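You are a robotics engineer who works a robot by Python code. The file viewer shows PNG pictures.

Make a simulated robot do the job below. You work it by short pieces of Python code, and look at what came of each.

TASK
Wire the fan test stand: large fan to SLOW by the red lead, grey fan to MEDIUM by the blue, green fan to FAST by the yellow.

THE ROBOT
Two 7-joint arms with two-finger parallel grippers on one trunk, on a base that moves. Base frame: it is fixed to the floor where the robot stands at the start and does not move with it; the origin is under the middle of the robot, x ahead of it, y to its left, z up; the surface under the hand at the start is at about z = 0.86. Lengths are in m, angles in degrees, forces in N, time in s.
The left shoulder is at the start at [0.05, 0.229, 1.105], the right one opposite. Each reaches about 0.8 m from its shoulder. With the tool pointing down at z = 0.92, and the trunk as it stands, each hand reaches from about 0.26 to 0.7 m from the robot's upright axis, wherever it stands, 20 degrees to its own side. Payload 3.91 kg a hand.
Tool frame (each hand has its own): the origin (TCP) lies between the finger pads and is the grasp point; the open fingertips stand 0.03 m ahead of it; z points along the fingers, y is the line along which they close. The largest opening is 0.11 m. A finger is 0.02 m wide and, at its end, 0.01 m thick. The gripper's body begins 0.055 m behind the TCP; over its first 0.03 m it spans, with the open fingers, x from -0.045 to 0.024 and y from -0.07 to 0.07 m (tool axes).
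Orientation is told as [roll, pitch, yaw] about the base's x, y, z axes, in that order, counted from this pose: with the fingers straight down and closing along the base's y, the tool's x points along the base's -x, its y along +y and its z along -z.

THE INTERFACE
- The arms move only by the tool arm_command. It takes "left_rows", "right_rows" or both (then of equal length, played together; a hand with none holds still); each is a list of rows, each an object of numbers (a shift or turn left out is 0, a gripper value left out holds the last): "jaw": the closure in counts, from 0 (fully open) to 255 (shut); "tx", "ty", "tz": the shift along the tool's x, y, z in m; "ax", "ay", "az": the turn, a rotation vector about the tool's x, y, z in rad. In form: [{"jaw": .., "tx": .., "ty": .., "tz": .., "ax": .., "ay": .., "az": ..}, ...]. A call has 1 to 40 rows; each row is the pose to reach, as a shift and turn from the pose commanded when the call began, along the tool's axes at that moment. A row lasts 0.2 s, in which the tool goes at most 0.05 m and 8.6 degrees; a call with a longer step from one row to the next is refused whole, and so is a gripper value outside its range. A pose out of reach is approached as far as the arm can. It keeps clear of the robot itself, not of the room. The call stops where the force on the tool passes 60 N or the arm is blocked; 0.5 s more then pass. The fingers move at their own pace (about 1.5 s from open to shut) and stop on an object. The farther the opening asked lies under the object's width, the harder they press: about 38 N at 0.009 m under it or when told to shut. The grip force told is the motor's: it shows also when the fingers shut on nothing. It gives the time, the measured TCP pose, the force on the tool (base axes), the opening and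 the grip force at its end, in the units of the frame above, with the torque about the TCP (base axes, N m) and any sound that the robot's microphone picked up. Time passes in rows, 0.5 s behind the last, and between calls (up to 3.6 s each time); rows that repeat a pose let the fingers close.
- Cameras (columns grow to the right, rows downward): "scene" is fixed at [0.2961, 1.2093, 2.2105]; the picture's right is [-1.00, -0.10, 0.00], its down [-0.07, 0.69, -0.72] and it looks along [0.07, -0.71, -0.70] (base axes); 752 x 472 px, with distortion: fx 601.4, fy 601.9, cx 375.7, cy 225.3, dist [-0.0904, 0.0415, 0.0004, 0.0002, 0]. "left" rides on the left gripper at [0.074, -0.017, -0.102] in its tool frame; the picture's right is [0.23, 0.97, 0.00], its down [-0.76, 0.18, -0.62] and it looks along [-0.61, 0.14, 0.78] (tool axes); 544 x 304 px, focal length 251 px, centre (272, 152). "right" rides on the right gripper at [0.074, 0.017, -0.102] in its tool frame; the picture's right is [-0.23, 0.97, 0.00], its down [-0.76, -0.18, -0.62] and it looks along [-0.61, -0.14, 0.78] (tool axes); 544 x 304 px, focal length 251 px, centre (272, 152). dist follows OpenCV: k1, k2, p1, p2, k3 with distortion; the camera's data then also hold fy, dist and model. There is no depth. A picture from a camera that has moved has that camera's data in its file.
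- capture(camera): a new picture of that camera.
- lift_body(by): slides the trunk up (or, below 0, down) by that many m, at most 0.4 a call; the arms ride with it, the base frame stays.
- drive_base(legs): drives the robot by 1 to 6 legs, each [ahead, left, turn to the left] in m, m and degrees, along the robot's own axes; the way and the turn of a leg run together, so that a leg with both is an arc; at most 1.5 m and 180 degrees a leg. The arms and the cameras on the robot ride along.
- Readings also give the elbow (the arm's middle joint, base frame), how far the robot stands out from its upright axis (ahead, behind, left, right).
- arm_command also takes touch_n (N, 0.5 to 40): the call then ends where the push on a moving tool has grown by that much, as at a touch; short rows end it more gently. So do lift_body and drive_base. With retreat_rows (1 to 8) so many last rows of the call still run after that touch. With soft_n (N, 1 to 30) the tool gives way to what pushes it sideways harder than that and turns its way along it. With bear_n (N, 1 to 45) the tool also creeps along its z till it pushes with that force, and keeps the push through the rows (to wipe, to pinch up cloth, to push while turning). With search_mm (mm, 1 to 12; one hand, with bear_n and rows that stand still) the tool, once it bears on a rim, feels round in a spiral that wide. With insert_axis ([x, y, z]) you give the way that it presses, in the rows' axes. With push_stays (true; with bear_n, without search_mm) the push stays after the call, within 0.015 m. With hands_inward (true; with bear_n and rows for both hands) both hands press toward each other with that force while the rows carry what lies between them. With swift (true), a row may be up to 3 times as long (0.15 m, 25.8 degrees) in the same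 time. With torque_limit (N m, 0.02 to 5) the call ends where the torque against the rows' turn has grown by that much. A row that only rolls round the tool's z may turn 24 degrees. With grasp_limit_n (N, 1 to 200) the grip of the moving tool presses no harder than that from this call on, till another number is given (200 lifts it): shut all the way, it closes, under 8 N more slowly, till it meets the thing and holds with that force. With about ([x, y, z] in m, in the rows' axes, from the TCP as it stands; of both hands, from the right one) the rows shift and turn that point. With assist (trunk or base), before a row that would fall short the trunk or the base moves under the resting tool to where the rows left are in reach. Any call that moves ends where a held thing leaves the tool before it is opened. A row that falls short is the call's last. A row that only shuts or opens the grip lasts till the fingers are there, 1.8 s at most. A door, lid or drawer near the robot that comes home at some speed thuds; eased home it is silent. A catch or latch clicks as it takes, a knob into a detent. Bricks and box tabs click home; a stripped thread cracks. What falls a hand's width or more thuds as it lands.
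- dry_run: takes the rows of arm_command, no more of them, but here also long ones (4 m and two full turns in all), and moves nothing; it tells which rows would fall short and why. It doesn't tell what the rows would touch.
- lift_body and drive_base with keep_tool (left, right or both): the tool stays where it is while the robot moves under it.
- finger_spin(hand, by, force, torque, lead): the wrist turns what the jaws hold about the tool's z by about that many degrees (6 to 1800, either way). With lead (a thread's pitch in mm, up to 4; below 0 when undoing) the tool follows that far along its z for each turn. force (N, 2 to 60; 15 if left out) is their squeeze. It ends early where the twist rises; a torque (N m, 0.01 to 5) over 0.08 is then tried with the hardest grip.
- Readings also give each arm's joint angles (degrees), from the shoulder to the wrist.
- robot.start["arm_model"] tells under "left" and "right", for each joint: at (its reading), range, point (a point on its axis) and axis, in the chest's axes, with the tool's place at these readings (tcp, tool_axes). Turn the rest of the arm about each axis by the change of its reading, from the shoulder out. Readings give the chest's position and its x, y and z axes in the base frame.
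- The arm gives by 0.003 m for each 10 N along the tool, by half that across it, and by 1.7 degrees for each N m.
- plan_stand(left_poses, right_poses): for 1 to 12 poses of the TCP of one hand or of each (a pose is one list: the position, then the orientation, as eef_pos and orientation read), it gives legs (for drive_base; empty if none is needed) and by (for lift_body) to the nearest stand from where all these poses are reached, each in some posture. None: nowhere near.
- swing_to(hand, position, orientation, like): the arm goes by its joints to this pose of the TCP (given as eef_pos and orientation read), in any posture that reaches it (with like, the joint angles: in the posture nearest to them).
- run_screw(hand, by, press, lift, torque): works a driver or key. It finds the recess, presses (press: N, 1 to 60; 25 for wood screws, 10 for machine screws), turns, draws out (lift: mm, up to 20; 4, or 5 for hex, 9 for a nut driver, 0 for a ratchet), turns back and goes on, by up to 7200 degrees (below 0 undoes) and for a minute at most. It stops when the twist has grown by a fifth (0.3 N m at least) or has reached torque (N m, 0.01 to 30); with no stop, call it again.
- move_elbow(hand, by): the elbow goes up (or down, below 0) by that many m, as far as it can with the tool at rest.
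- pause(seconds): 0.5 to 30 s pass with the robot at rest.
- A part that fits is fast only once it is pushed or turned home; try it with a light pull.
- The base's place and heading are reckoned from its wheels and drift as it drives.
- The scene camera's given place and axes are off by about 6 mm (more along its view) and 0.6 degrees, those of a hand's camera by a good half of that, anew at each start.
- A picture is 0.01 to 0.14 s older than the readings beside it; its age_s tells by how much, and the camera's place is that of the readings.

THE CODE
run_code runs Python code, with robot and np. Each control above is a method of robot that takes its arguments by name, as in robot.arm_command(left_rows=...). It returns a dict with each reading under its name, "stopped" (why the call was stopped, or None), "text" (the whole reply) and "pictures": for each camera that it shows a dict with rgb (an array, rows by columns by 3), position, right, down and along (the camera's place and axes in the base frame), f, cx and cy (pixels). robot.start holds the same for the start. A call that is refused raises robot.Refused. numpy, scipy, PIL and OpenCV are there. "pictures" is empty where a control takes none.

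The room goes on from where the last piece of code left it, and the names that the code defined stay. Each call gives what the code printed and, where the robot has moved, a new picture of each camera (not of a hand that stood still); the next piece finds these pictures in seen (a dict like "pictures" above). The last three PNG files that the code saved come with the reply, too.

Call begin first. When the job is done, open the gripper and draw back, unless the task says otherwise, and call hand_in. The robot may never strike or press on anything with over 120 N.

Request:
begin()

```text
The code runs in /workdir/runs/start0.
time: 0.0
left_eef_pos: [0.3151, 0.161, 1.2425]
left_orientation: [0.0, 0.1, 0.0]
left_force: [0.6, -0.5, 0.3]
left_ft_torque: [-0.02, 0.01, 0.0]
left_opening: 0.11
left_finger_force: 0.1
left_joint angles: [137.3, 39.0, -85.0, 98.9, 135.5, -115.2, 72.4]
left_elbow: [0.2217, 0.4119, 1.2927]
right_eef_pos: [0.4678, -0.2169, 1.1892]
right_orientation: [-0.1, 0.0, -0.1]
right_force: [-0.4, -0.1, -0.1]
right_ft_torque: [0.01, 0.01, -0.02]
right_opening: 0.1103
right_finger_force: 0.2
right_joint angles: [122.2, 36.7, -88.4, 77.7, -67.6, 115.2, -133.5]
right_elbow: [0.2724, -0.4001, 1.2414]
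trunk travel left (down, up): [-0.325, 0.178]
robot x, y, heading: [0.0013, -0.0016, -0.2]
stands out: [0.516, 0.295, 0.471, 0.462]
chest position: [0.0, 0.0006, 1.1046]
chest axes: [[1.0, 0.0, 0.0], [0.0, 1.0, 0.0], [0.0, 0.0, 1.0]]
at 0 s; pictures: scene, right, left
```

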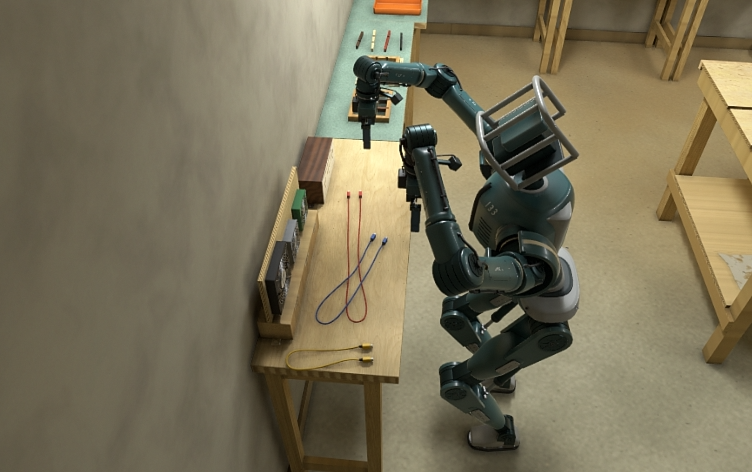

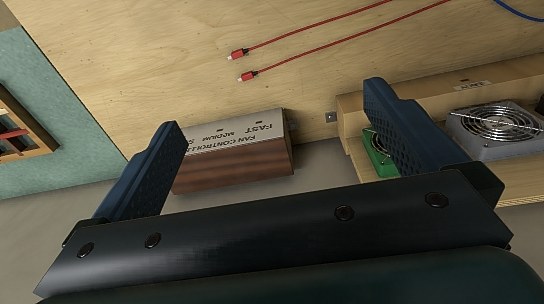

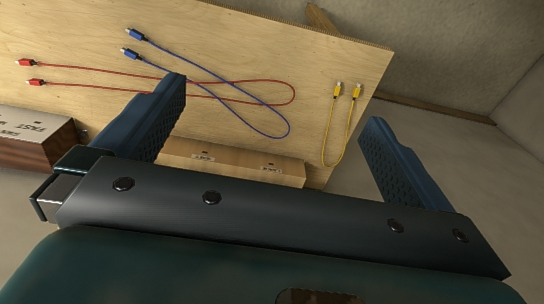

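```python
import numpy as np, cv2, json
from PIL import Image
print(robot.start.keys())
print(robot.start['arm_model'])
for k,p in robot.start['pictures'].items():
    print(k,{a:(b if a!='rgb' else b.shape) for a,b in p.items()})
im=Image.fromarray(robot.start['pictures']['scene']['rgb']).crop((230,110,450,400)).resize((880,1160),Image.LANCZOS); im.save('a.png')
Image.fromarray(robot.start['pictures']['right']['rgb']).resize((1632,912),Image.LANCZOS).save('b.png')
Image.fromarray(robot.start['pictures']['left']['rgb']).resize((1632,912),Image.LANCZOS).save('c.png')
```

```text
dict_keys(['stopped', 'text', 'time', 'left_eef_pos', 'left_orientation', 'left_force', 'left_ft_torque', 'left_opening', 'left_finger_force', 'left_joint angles', 'left_elbow', 'right_eef_pos', 'right_orientation', 'right_force', 'right_ft_torque', 'right_opening', 'right_finger_force', 'right_joint angles', 'right_elbow', 'trunk travel left (down, up)', 'robot x, y, heading', 'stands out', 'chest position', 'chest axes', 'pictures', 'arm_model'])
{'left': {'at': [137.33, 38.95, -84.99, 98.94, 135.53, -115.17, 72.43], 'range': [[-66.0, 170.0], [-23.0, 147.0], [-147.0, 147.0], [2.0, 144.0], [-164.0, 164.0], [-115.0, 115.0], [-172.0, 172.0]], 'point': [[0.05, 0.1646, 0.0], [0.05, 0.229, 0.0], [0.099, 0.2875, 0.0532], [0.2206, 0.4084, 0.1876], [0.2584, 0.3356, 0.2413], [0.3143, 0.1595, 0.3279], [0.3143, 0.1596, 0.2729]], 'axis': [[0.0, -1.0, 0.0], [-0.7353, 0.0, 0.6778], [-0.5271, -0.6287, -0.5718], [0.7697, -0.0679, -0.6348], [-0.274, 0.8629, -0.4246], [-0.9532, -0.3023, 0.0008], [0.001, -0.0005, 1.0]], 'slides': [False, False, False, False, False, False, False], 'tcp': [0.3142, 0.1596, 0.1379], 'tool_axes': [[-1.0, -0.0004, 0.001], [-0.0004, 1.0, 0.0005], [-0.001, 0.0005, -1.0]]}, 'right': {'at':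 [122.23, 36.74, -88.39, 77.73, -67.56, 115.16, -133.5], 'range': [[-66.0, 170.0], [-23.0, 147.0], [-147.0, 147.0], [2.0, 144.0], [-164.0, 164.0], [-115.0, 115.0], [-172.0, 172.0]], 'point': [[0.05, -0.1646, 0.0], [0.05, -0.229, 0.0], [0.113, -0.2846, 0.0397], [0.27, -0.3984, 0.1393], [0.341, -0.3506, 0.1871], [0.4682, -0.2168, 0.2739], [0.4682, -0.2168, 0.2189]], 'axis': [[0.0, -1.0, 0.0], [0.5333, 0.0, -0.8459], [0.6779, -0.5982, 0.4274], [-0.5473, -0.0225, 0.8366], [0.6237, 0.6556, 0.4256], [-0.7247, 0.689, 0.0007], [-0.0002, 0.0008, -1.0]], 'slides': [False, False, False, False, False, False, False], 'tcp': [0.4682, -0.2167, 0.0839], 'tool_axes': [[-1.0, 0.001, 0.0002], [0.001, 1.0, 0.0008], [-0.0002, 0.0008, -1.0]]}}
scene {'position': array([0.2961, 1.2093, 2.2105]), 'right': array([-0.9953, -0.097 ,  0.    ]), 'down': array([-0.0676,  0.6941, -0.7167]), 'along': array([ 0.0695, -0.7133, -0.6974]), 'f': 601.4, 'cx': 375.7, 'cy': 225.3, 'fy': 601.9, 'dist': array([-0.0904,  0.0415,  0.0004,  0.0002,  0.    ]), 'model': 'radial', 'age_s': 0.08, 'rgb': (472, 752, 3)}
right {'position': array([ 0.3945, -0.1999,  1.291 ]), 'right': array([2.263e-01, 9.740e-01, 3.000e-04]), 'down': array([ 0.7618, -0.1772,  0.6232]), 'along': array([ 0.607 , -0.1409, -0.7821]), 'f': 251.4, 'cx': 272.0, 'cy': 152.0, 'age_s': 0.046, 'rgb': (304, 544, 3)}
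left {'position': array([0.2406, 0.1416, 1.345 ]), 'right': array([-2.259e-01,  9.741e-01, -5.000e-04]), 'down': array([0.7624, 0.1771, 0.6224]), 'along': array([ 0.6064,  0.1403, -0.7828]), 'f': 251.4, 'cx': 272.0, 'cy': 152.0, 'age_s': 0.045, 'rgb': (304, 544, 3)}
at 0 s; pictures: a.png, b.png, c.png
```

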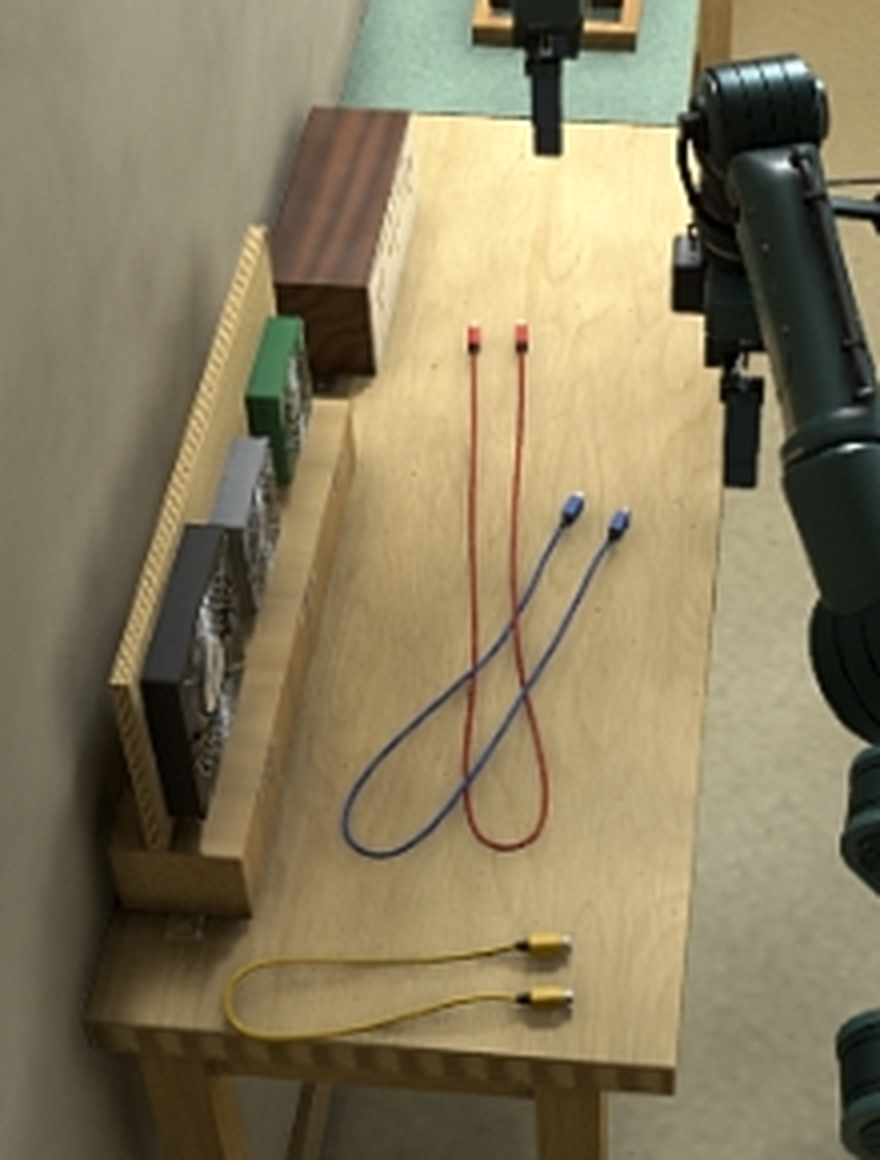

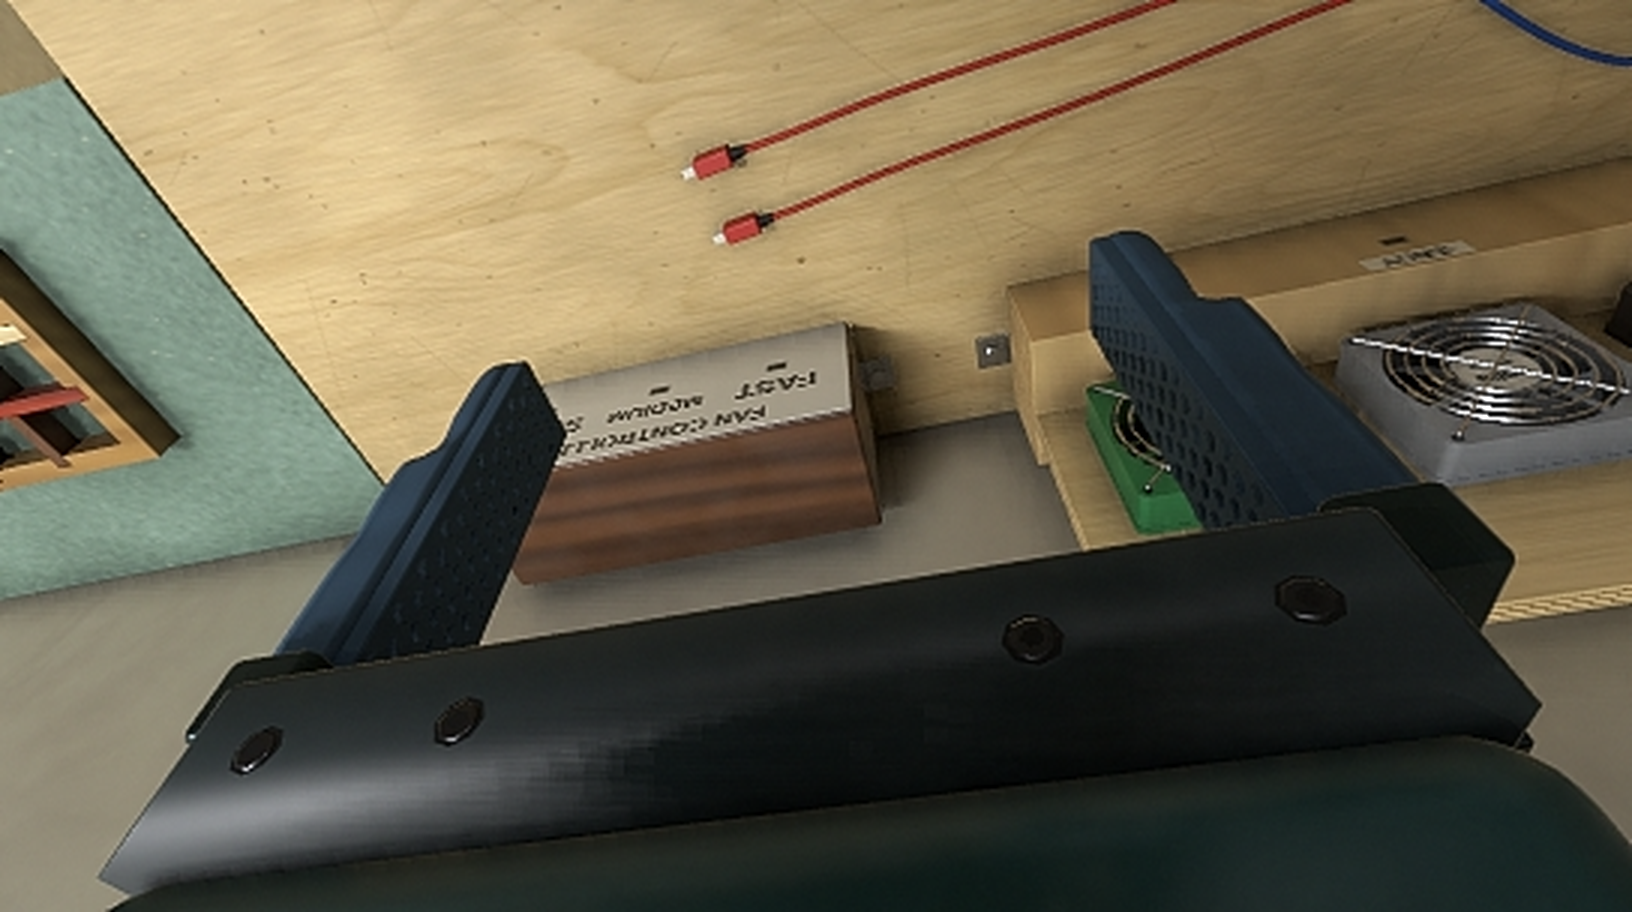

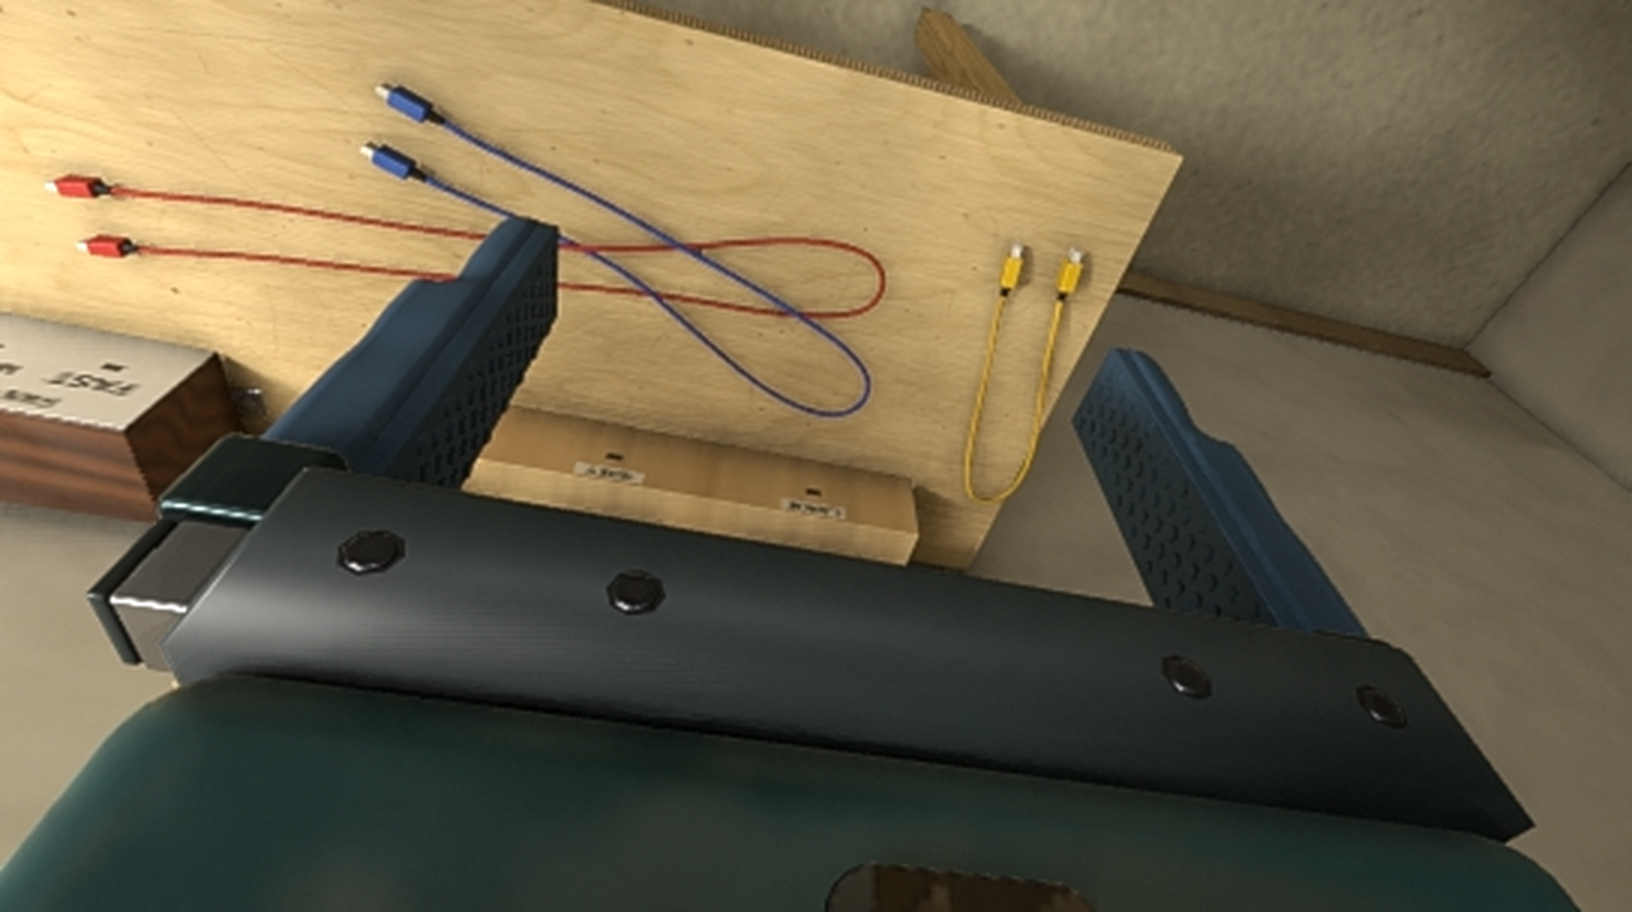

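```python
from scipy.spatial.transform import Rotation as Ro
R0=np.diag([-1.,1,-1])
def Rof(o): return Ro.from_euler('xyz',o,degrees=True).as_matrix()@R0
def oof(R): return Ro.from_matrix(R@R0.T).as_euler('xyz',degrees=True)
def ray(p,u,v):
    if 'dist' in p:
        K=np.array([[p['f'],0,p['cx']],[0,p['fy'],p['cy']],[0,0,1]])
        x,y=cv2.undistortPoints(np.array([[[u,v]]],float),K,np.array(p['dist']))[0,0]
    else: x,y=(u-p['cx'])/p['f'],(v-p['cy'])/p['f']
    d=np.array(p['along'])+x*np.array(p['right'])+y*np.array(p['down'])
    return np.array(p['position']),d/np.linalg.norm(d)
def onz(p,u,v,z):
    o,d=ray(p,u,v); return o+d*(z-o[2])/d[2]
def onx(p,u,v,x):
    o,d=ray(p,u,v); return o+d*(x-o[0])/d[0]
def tri(obs):
    A=np.zeros((3,3));b=np.zeros(3);rs=[]
    for p,u,v in obs:
        o,d=ray(p,u,v);M=np.eye(3)-np.outer(d,d);A+=M;b+=M@o;rs.append((o,M))
    X=np.linalg.solve(A,b)
    return X,[round(float(np.linalg.norm(M@(X-o))),4) for o,M in rs]
def proj(p,X):
    d=np.array(X)-p['position']; x=d@p['right']/(d@p['along']); y=d@p['down']/(d@p['along'])
    if 'dist' in p:
        k=p['dist'];r2=x*x+y*y;s=1+k[0]*r2+k[1]*r2*r2;x*=s;y*=s
    return np.array([p['cx']+p['f']*x,p['cy']+p['f']*y])
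np.set_printoptions(precision=4,suppress=True)
P0=robot.start['pictures'];S,L,Rr=P0['scene'],P0['left'],P0['right']
def sc(u,v): return (S,230+u/4,110+v/4)
print('red1',tri([sc(521,337),(L,78/3,186/3),(Rr,714/3,161/3)]))
print('red2',tri([sc(474,337),(L,106/3,246/3),(Rr,743/3,228/3)]))
print('blue1',tri([sc(620,523),(L,408/3,103/3)]))
print('blue2',tri([sc(573,508),(L,392/3,162/3)]))
print('y1',tri([sc(545,943),(L,1012/3,272/3)]))
print('y2',tri([sc(547,997),(L,1070/3,277/3)]))
print('FAST',tri([(L,111/3,367/3),(Rr,776/3,367/3)]))
print('grey',tri([(L,614/3,456/3),(Rr,1393/3,241/3)]))
print('ctrl corner bottom',tri([sc(376,374),(L,218/3,353/3),(Rr,846/3,323/3)]))
print('ctrl corner top',tri([sc(369,286),(L,126/3,430/3),(Rr,851/3,410/3)]))
print('stand corner bottom',tri([sc(250,915),(L,912/3,480/3)]))
print('stand corner top',tri([sc(243,857),(L,918/3,535/3)]))
print('table corner',tri([sc(675,1068),(L,1183/3,157/3)]))
for n,(u,v) in dict(a=(85,1020),b=(675,1068),c=(690,125),d=(412,115)).items(): print(n,onz(*sc(u,v),0.86))
```

```text
red1 (array([ 0.4988, -0.2765,  0.8848]), [0.0104, 0.0127, 0.0068])
red2 (array([ 0.5367, -0.2714,  0.8865]), [0.0096, 0.0126, 0.0065])
blue1 (array([ 0.389 , -0.0448,  0.921 ]), [0.0017, 0.0017])
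blue2 (array([ 0.4251, -0.0589,  0.9178]), [0.0029, 0.0029])
y1 (array([0.4117, 0.3115, 0.8932]), [0.0036, 0.0036])
y2 (array([0.4069, 0.3505, 0.8903]), [0.0043, 0.0043])
FAST (array([ 0.6309, -0.281 ,  0.888 ]), [0.0014, 0.0014])
grey (array([0.6277, 0.0719, 0.8919]), [0.0008, 0.0008])
ctrl corner bottom (array([ 0.6119, -0.2274,  0.879 ]), [0.0089, 0.0131, 0.0068])
ctrl corner top (array([ 0.6122, -0.2281,  0.9718]), [0.0094, 0.0134, 0.006])
stand corner bottom (array([0.6059, 0.3046, 0.8834]), [0.001, 0.001])
stand corner top (array([0.6051, 0.3029, 0.9464]), [0.0002, 0.0002])
table corner (array([0.3229, 0.3884, 0.8789]), [0.0056, 0.0056])
a [0.7042 0.381  0.86  ]
b [0.3176 0.3779 0.86  ]
c [ 0.3742 -0.6335  0.86  ]
d [ 0.6373 -0.624   0.86  ]
at 0 s; pictures: none, as the robot has not moved
```

```python
from scipy.spatial.transform import Slerp
ST={'last':robot.start}
LOG=[]
def upd(r):
    ST['last']=r; return r
def pose(h):
    r=ST['last']; return np.array(r[h+'_eef_pos'],float),Rof(r[h+'_orientation'])
def mkrows(h,targets,step=0.03,astep=6.0,jaw=None,n=None,start=None):
    p0,Rc=pose(h) if start is None else start
    rows=[];pa,Ra=p0,Rc
    for p,R in targets:
        p=np.array(p,float); R=np.array(R,float)
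        if R.shape==(3,): R=Rof(R)
        ang=np.degrees(Ro.from_matrix(Ra.T@R).magnitude())
        k=max(1,int(np.ceil(max(np.linalg.norm(p-pa)/step,ang/astep)))) if n is None else n
        sl=Slerp([0,1],Ro.from_matrix([Ra,R]))
        for i in range(1,k+1):
            t=i/k; pp=pa+(p-pa)*t; RR=sl(t).as_matrix()
            d=Rc.T@(pp-p0); a=Ro.from_matrix(Rc.T@RR).as_rotvec()
            row=dict(tx=float(d[0]),ty=float(d[1]),tz=float(d[2]),ax=float(a[0]),ay=float(a[1]),az=float(a[2]))
            if jaw is not None: row['jaw']=jaw
            rows.append(row)
        pa,Ra=p,R
    return rows
def show(h,r=None):
    r=r or ST['last']
    print(h,'t',r['time'],'pos',r[h+'_eef_pos'],'ori',r[h+'_orientation'],'F',r[h+'_force'],'T',r[h+'_ft_torque'],'open',r[h+'_opening'],'grip',r[h+'_finger_force'],'J',r[h+'_joint angles'],'stop',r['stopped'])
    for l in r['text'].split('\n'):
        if any(w in l.lower() for w in ['sound','heard','click','thud','short','micro']): print('   >>',l)
def go(h,*targets,step=0.03,astep=6.0,jaw=None,hold=0,quiet=False,**kw):
    rows=mkrows(h,targets,step,astep,jaw)
    rows+= [rows[-1]]*hold
    r=upd(robot.arm_command(**{h+'_rows':rows},**kw))
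    if not quiet: show(h)
    return r
def dry(h,*targets):
    rows=mkrows(h,targets,0.05,8)
    r=robot.dry_run(**{h+'_rows':rows}); print(r['text']); return r
VIEWS={}
def cap(c,name=None):
    r=robot.capture(camera=c); p=dict(r['pictures'][c])
    if c!='scene': p['tcp'],p['R']=pose(c)
    p['cam']=c
    if name: VIEWS[name]=p
    return p
def save(p,fn,s=3,box=None):
    im=Image.fromarray(p['rgb'])
    if box: im=im.crop(box)
    im.resize((im.width*s,im.height*s),Image.BICUBIC).save(fn)
dry('right',([0.50,-0.33,1.02],[0,-20,0]))
dry('left',([0.48,0.2,1.02],[0,-20,0]))
```

```text
every row is in reach
every row is in reach
at 0 s; pictures: scene
```

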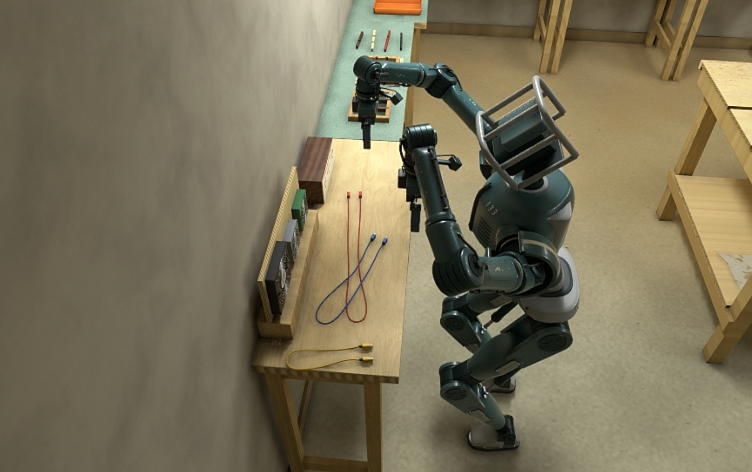

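```python
r=go('right',([0.50,-0.33,1.02],[0,-20,0]))
r=go('left',([0.46,0.14,1.04],[0,-25,0]))
print(r['text'])
save(cap('right','r1'),'a.png');save(cap('left','l1'),'b.png')
```

```text
right t 1.9 pos [0.502, -0.3285, 1.0195] ori [0.4, -19.9, -0.1] F [0.4, 1.1, 0.0] T [0.03, 0.01, 0.0] open 0.1103 grip 0.0 J [113.6, 64.4, -102.6, 103.3, -90.3, 80.3, -141.3] stop None
left t 4.2 pos [0.4601, 0.1398, 1.0394] ori [0.2, -24.9, 0.0] F [-0.4, 0.9, -0.3] T [0.03, -0.02, 0.0] open 0.11 grip 0.0 J [118.0, 40.9, -101.6, 115.6, 87.9, -80.7, 74.6] stop None
time: 4.2
left_eef_pos: [0.4601, 0.1398, 1.0394]
left_orientation: [0.2, -24.9, 0.0]
left_force: [-0.4, 0.9, -0.3]
left_ft_torque: [0.03, -0.02, 0.0]
left_opening: 0.11
left_finger_force: 0.0
left_joint angles: [118.0, 40.9, -101.6, 115.6, 87.9, -80.7, 74.6]
left_elbow: [0.2699, 0.4157, 1.2182]
right_eef_pos: [0.5018, -0.3284, 1.0197]
right_orientation: [0.3, -19.9, -0.1]
right_force: [0.1, -0.3, -0.4]
right_ft_torque: [0.0, -0.02, -0.01]
right_opening: 0.1103
right_finger_force: 0.0
right_joint angles: [113.6, 64.3, -102.6, 103.3, -90.3, 80.4, -141.2]
right_elbow: [0.1945, -0.5005, 1.1609]
left joints allow a turn about the tool's z of: [240.0, -90.0]
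trunk travel left (down, up): [-0.325, 0.178]
robot x, y, heading: [0.0013, -0.0016, -0.2]
stands out: [0.523, 0.295, 0.481, 0.566]
chest position: [0.0, 0.0006, 1.1049]
chest axes: [[1.0, 0.0, 0.0], [0.0, 1.0, 0.0], [0.0, 0.0, 1.0]]
at 4 s; pictures: scene, right, left, a.png, b.png
```

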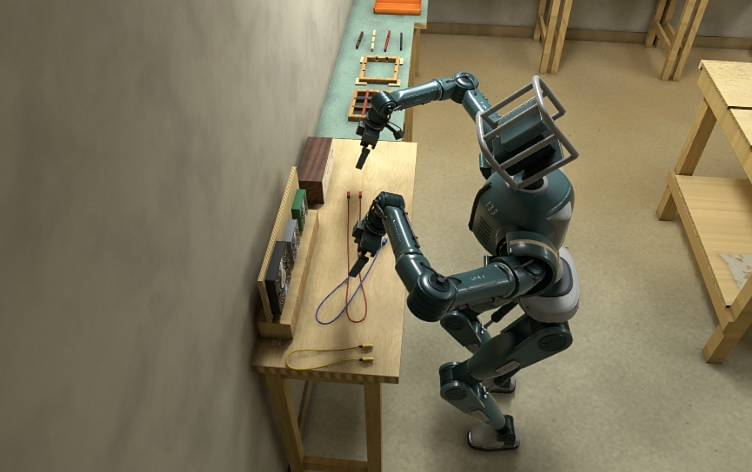

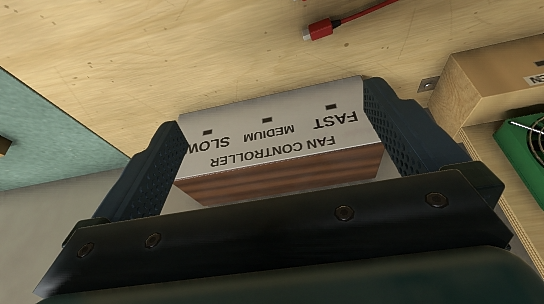

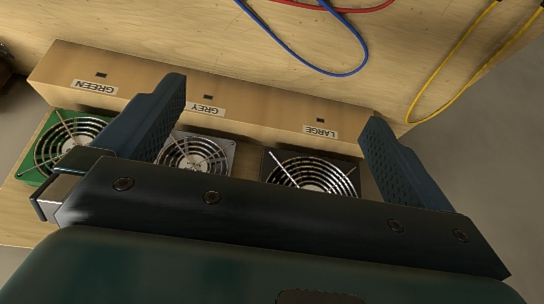

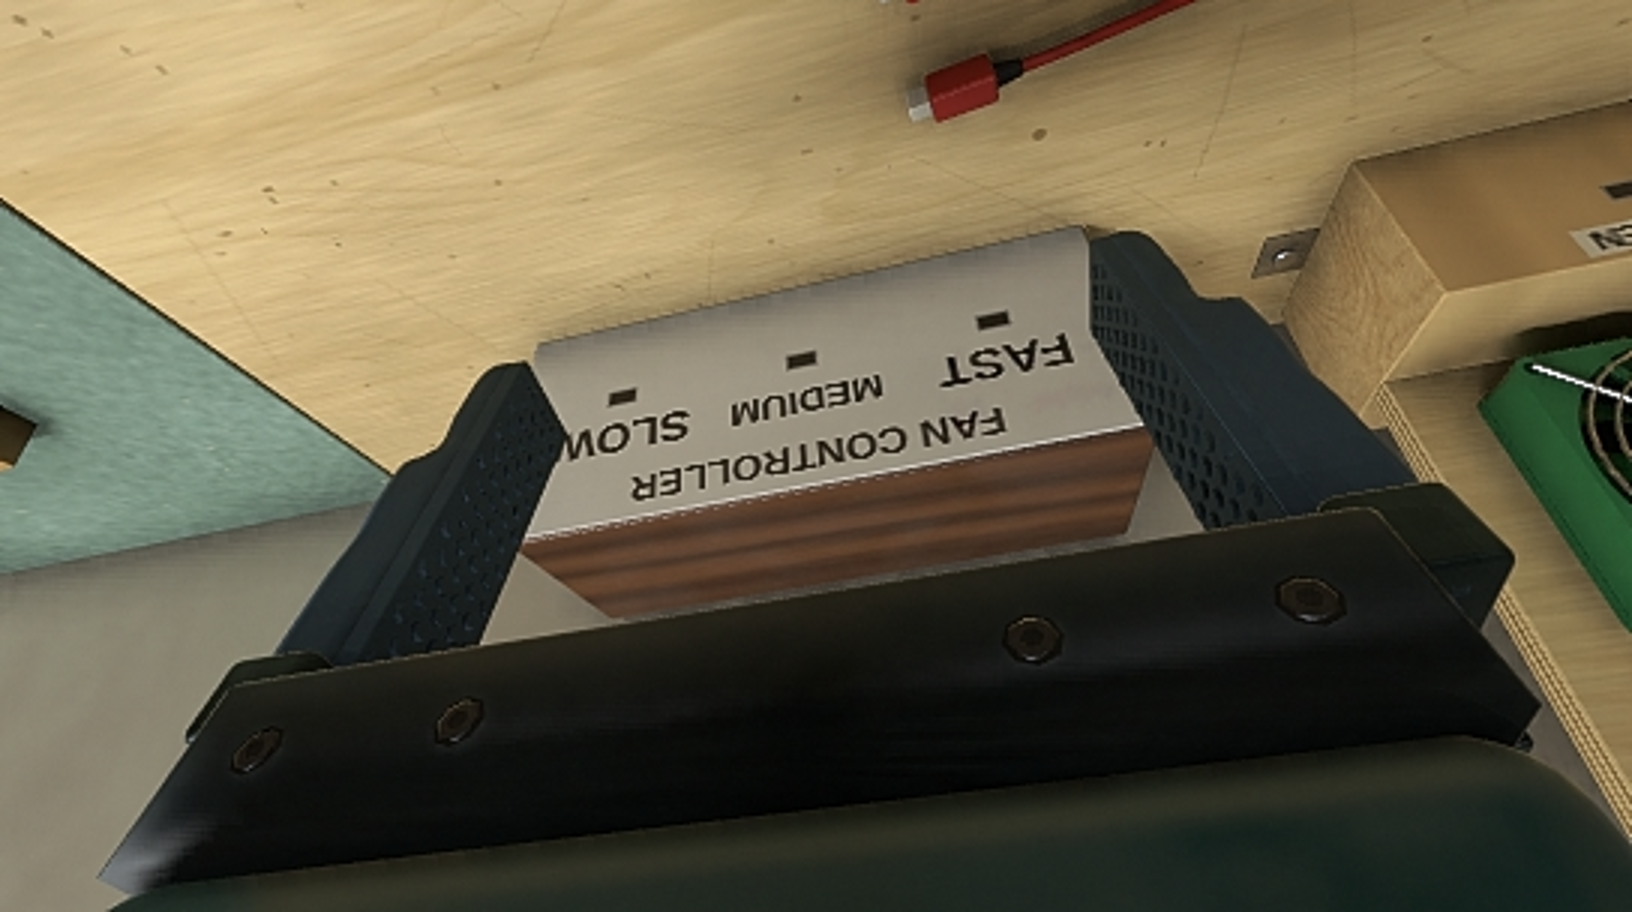

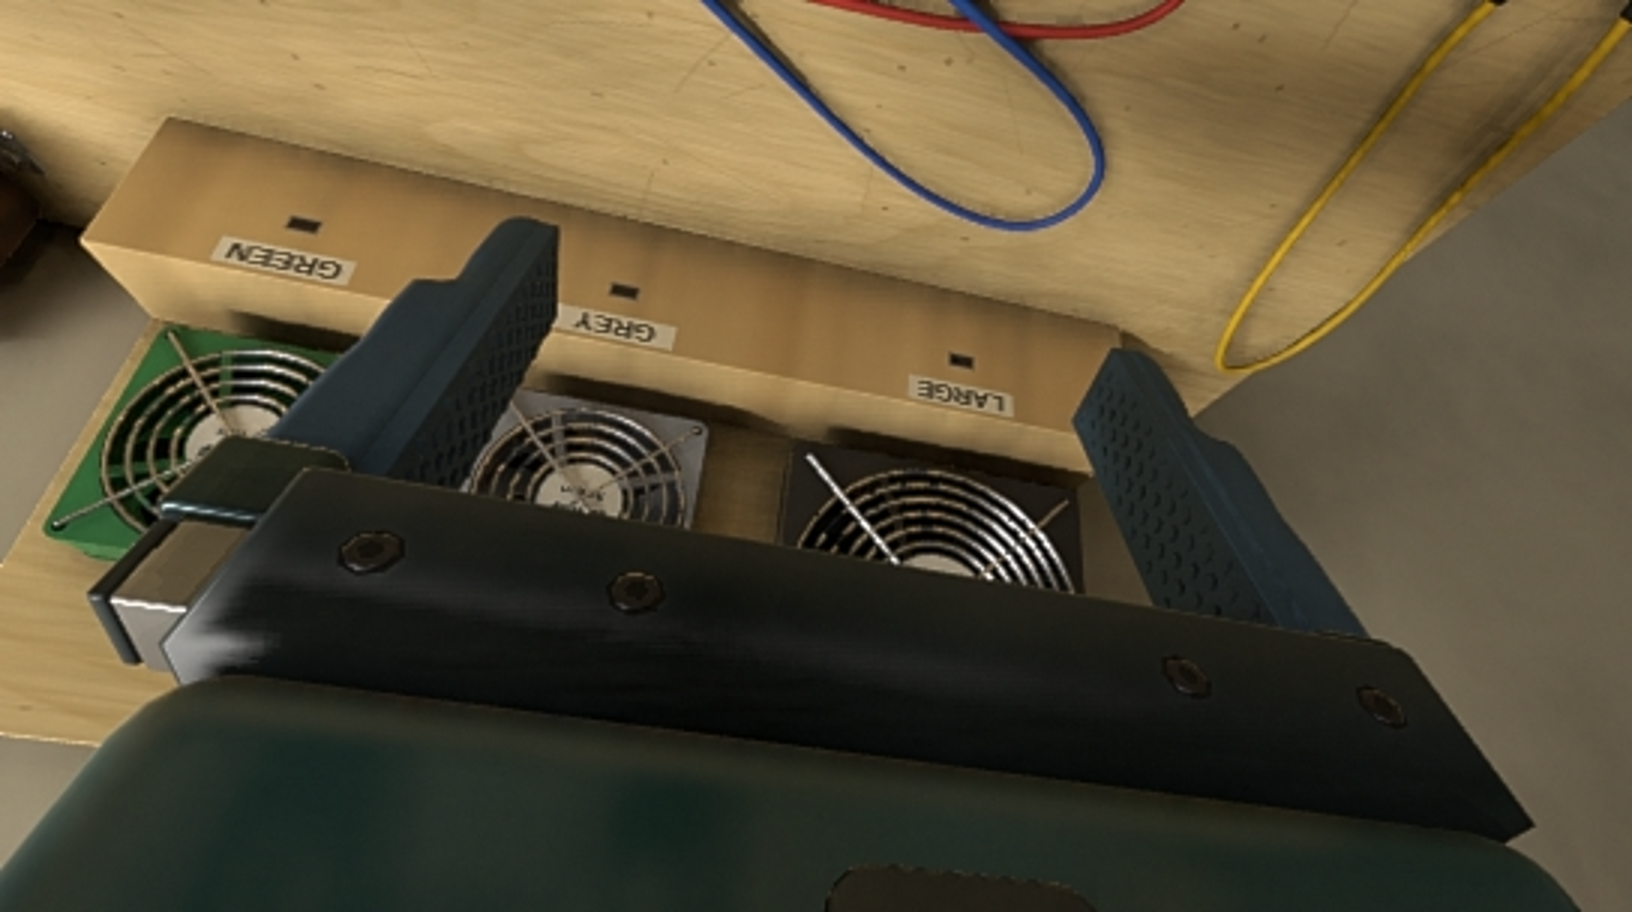

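```python
poses=[([0.54,-0.34,0.96],[0,-30,0]),([0.53,-0.30,0.96],[0,-20,-35]),([0.50,-0.29,0.96],[0,0,-60]),([0.50,-0.36,0.98],[0,-5,0]),([0.52,-0.38,0.96],[0,-25,30]),([0.46,-0.28,1.0],[10,-10,20])]
for i,ps in enumerate(poses):
    go('right',ps); cap('right','r%d'%(i+2))
def sheet(names,fn,s=1.5,cols=2):
    ims=[cv2.resize(VIEWS[n]['rgb'],None,fx=s,fy=s,interpolation=cv2.INTER_CUBIC) for n in names]
    while len(ims)%cols: ims.append(ims[0]*0)
    Image.fromarray(np.vstack([np.hstack(ims[i:i+cols]) for i in range(0,len(ims),cols)])).save(fn)
sheet(['r%d'%i for i in range(2,8)],'a.png')
```

```text
right t 5.3 pos [0.5383, -0.3393, 0.9592] ori [-0.1, -29.9, 0.1] F [-0.2, -0.1, -0.8] T [0.01, 0.02, 0.01] open 0.1103 grip 0.0 J [104.8, 65.6, -105.2, 103.5, -104.0, 63.7, -138.0] stop None
right t 7.1 pos [0.5302, -0.3011, 0.9595] ori [0.2, -20.3, -35.4] F [-0.1, 0.4, 0.2] T [0.03, 0.0, 0.0] open 0.1103 grip 0.0 J [104.8, 52.1, -103.9, 98.5, -101.5, 83.4, -97.8] stop None
right t 8.7 pos [0.5001, -0.2902, 0.9607] ori [0.0, 0.2, -59.7] F [0.4, 0.8, -0.3] T [-0.02, 0.0, 0.01] open 0.1103 grip 0.0 J [103.3, 51.8, -100.7, 90.9, -81.8, 89.7, -82.0] stop None
right t 11.2 pos [0.5008, -0.3624, 0.9819] ori [-0.1, -4.9, 0.1] F [0.2, -0.8, 0.9] T [0.01, 0.0, -0.03] open 0.1103 grip 0.1 J [104.3, 60.9, -98.4, 90.4, -85.5, 89.9, -151.0] stop None
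right t 12.6 pos [0.5109, -0.3735, 0.9659] ori [1.1, -18.4, 19.0] F [0.3, -0.8, 0.1] T [0.03, -0.02, -0.01] open 0.1103 grip 0.1 J [95.4, 69.0, -90.4, 95.3, -89.0, 76.1, -172.6] stop None
   >> right hand out of reach, approached as far as the arm can: row 5 (row 5: joint 7 at its end (1 is at the shoulder); short by 0.006 m and 7.0 degrees)
right t 13.9 pos [0.4605, -0.2825, 1.0001] ori [10.1, -9.8, 19.6] F [0.5, 0.2, 0.0] T [0.01, 0.02, -0.02] open 0.1103 grip 0.0 J [98.0, 63.9, -86.4, 103.3, -78.0, 86.9, -160.3] stop None
at 14 s; pictures: scene, right, a.png
```

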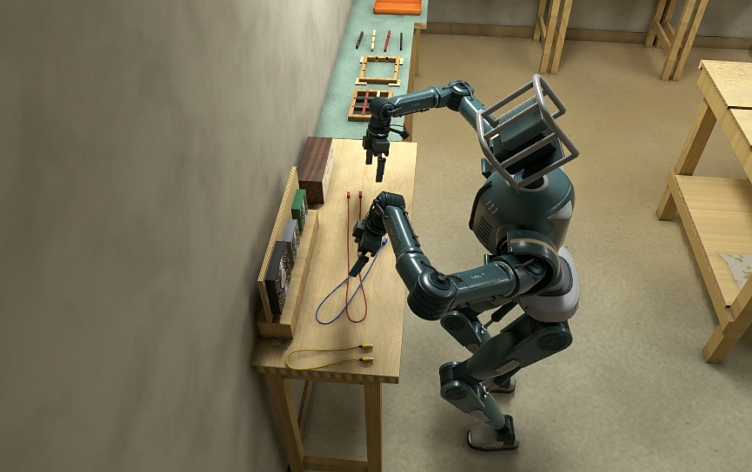

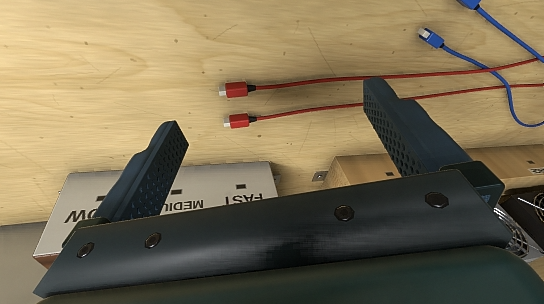

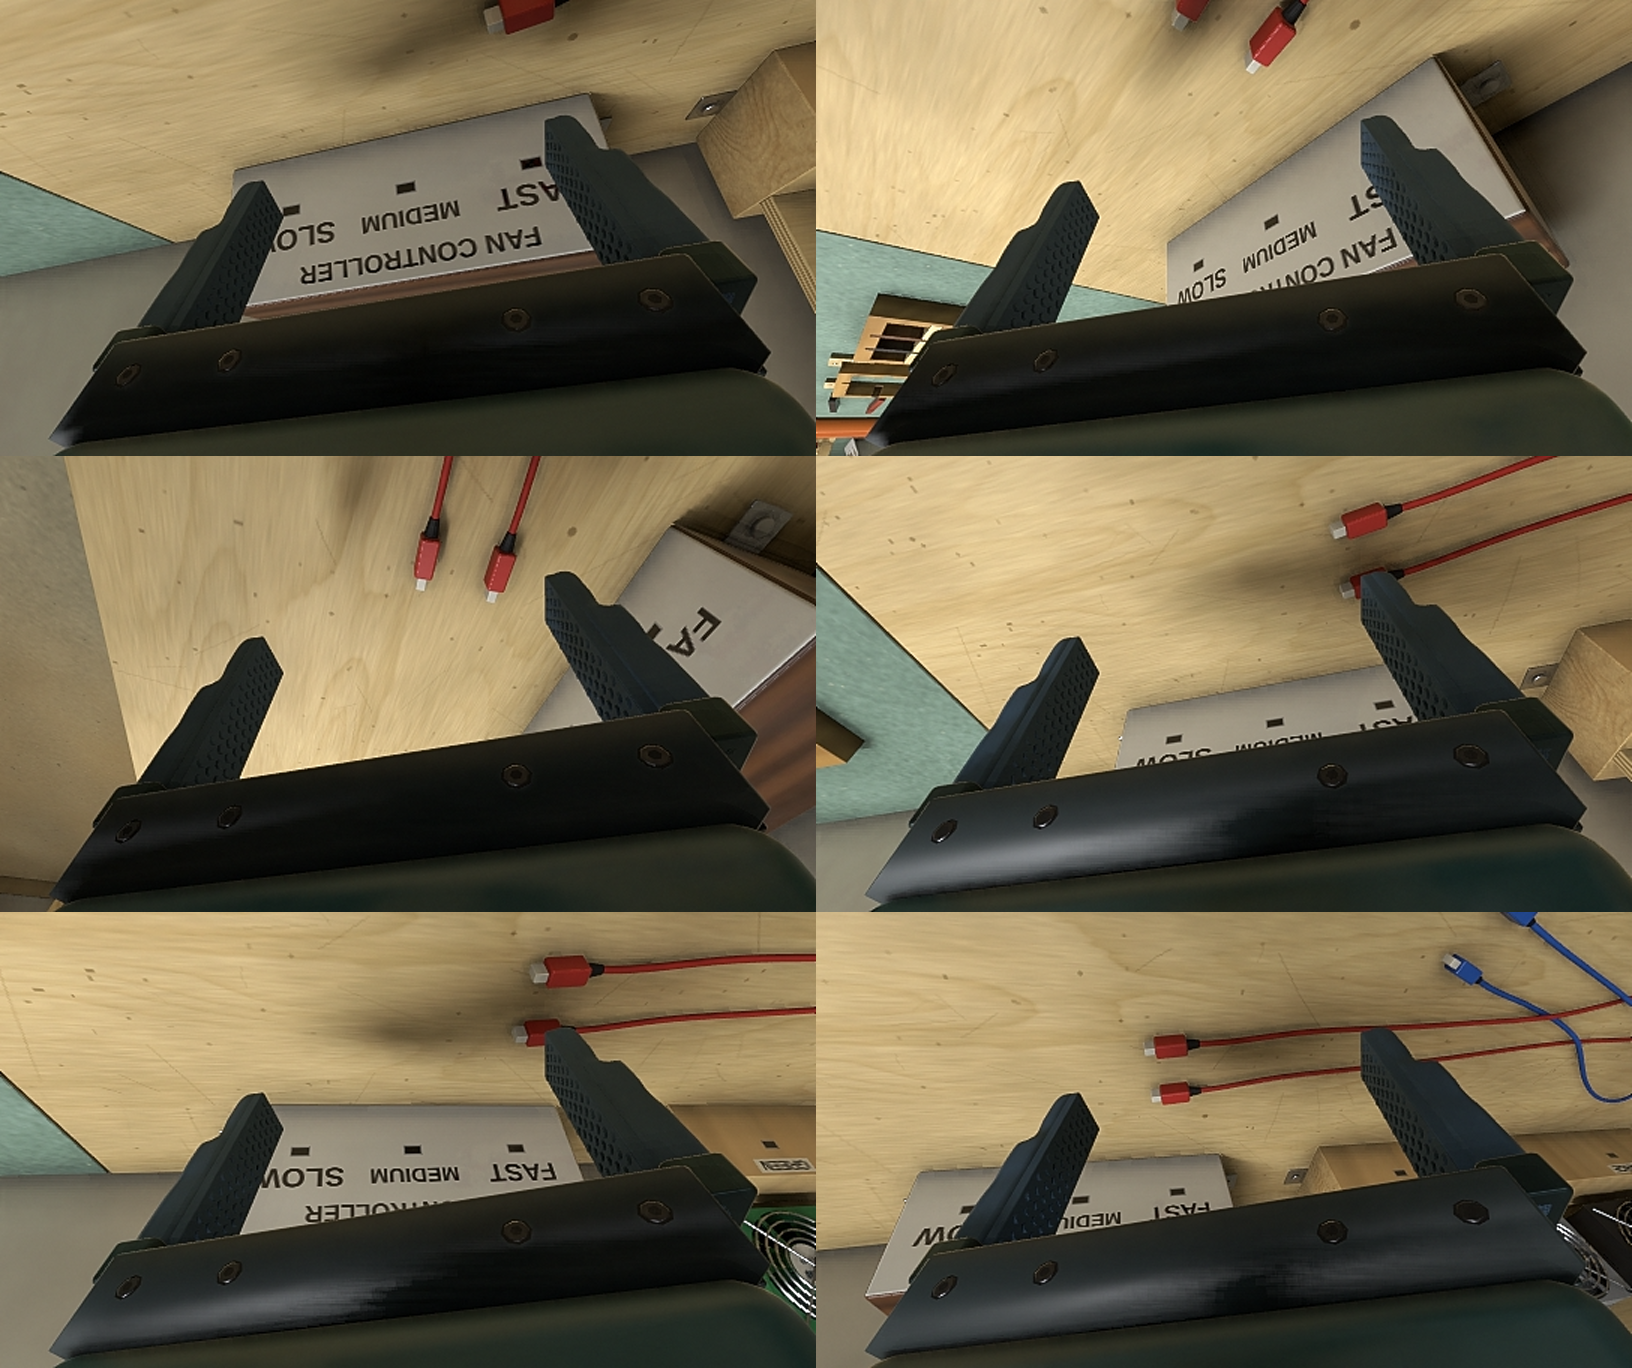

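```python
def crop(n,cx,cy,w=60,h=45,s=8):
    im=VIEWS[n]['rgb'] if isinstance(n,str) else n['rgb']
    M=np.array([[s,0,-(cx-w/2)*s+ (s-1)/2],[0,s,-(cy-h/2)*s+(s-1)/2]],float)
    return cv2.warpAffine(im,M,(w*s,h*s),flags=cv2.INTER_CUBIC)
def grid(ims,fn,cols=3):
    ims=list(ims)
    while len(ims)%cols: ims.append(ims[0]*0)
    Image.fromarray(np.vstack([np.hstack(ims[i:i+cols]) for i in range(0,len(ims),cols)])).save(fn)
grid([crop('r1',320,30,64,64),crop('r2',345,20,64,64),crop('r3',305,25,64,64),crop('r4',285,65,64,64),crop('r4',333,72,64,64),crop('r5',366,43,64,64),crop('r6',376,39,64,64),crop('r7',235,90,64,64),crop('r7',435,38,64,64)],'a.png')
grid([crop('r2',270,125,32,24,16),crop('r2',353,108,32,24,16),crop('r6',275,158,32,24,16),crop('l1',101,75,32,24,16),crop('l1',208,97,32,24,16),crop('l1',320,120,32,24,16)],'b.png')
```

```text
at 14 s; pictures: a.png, b.png
```

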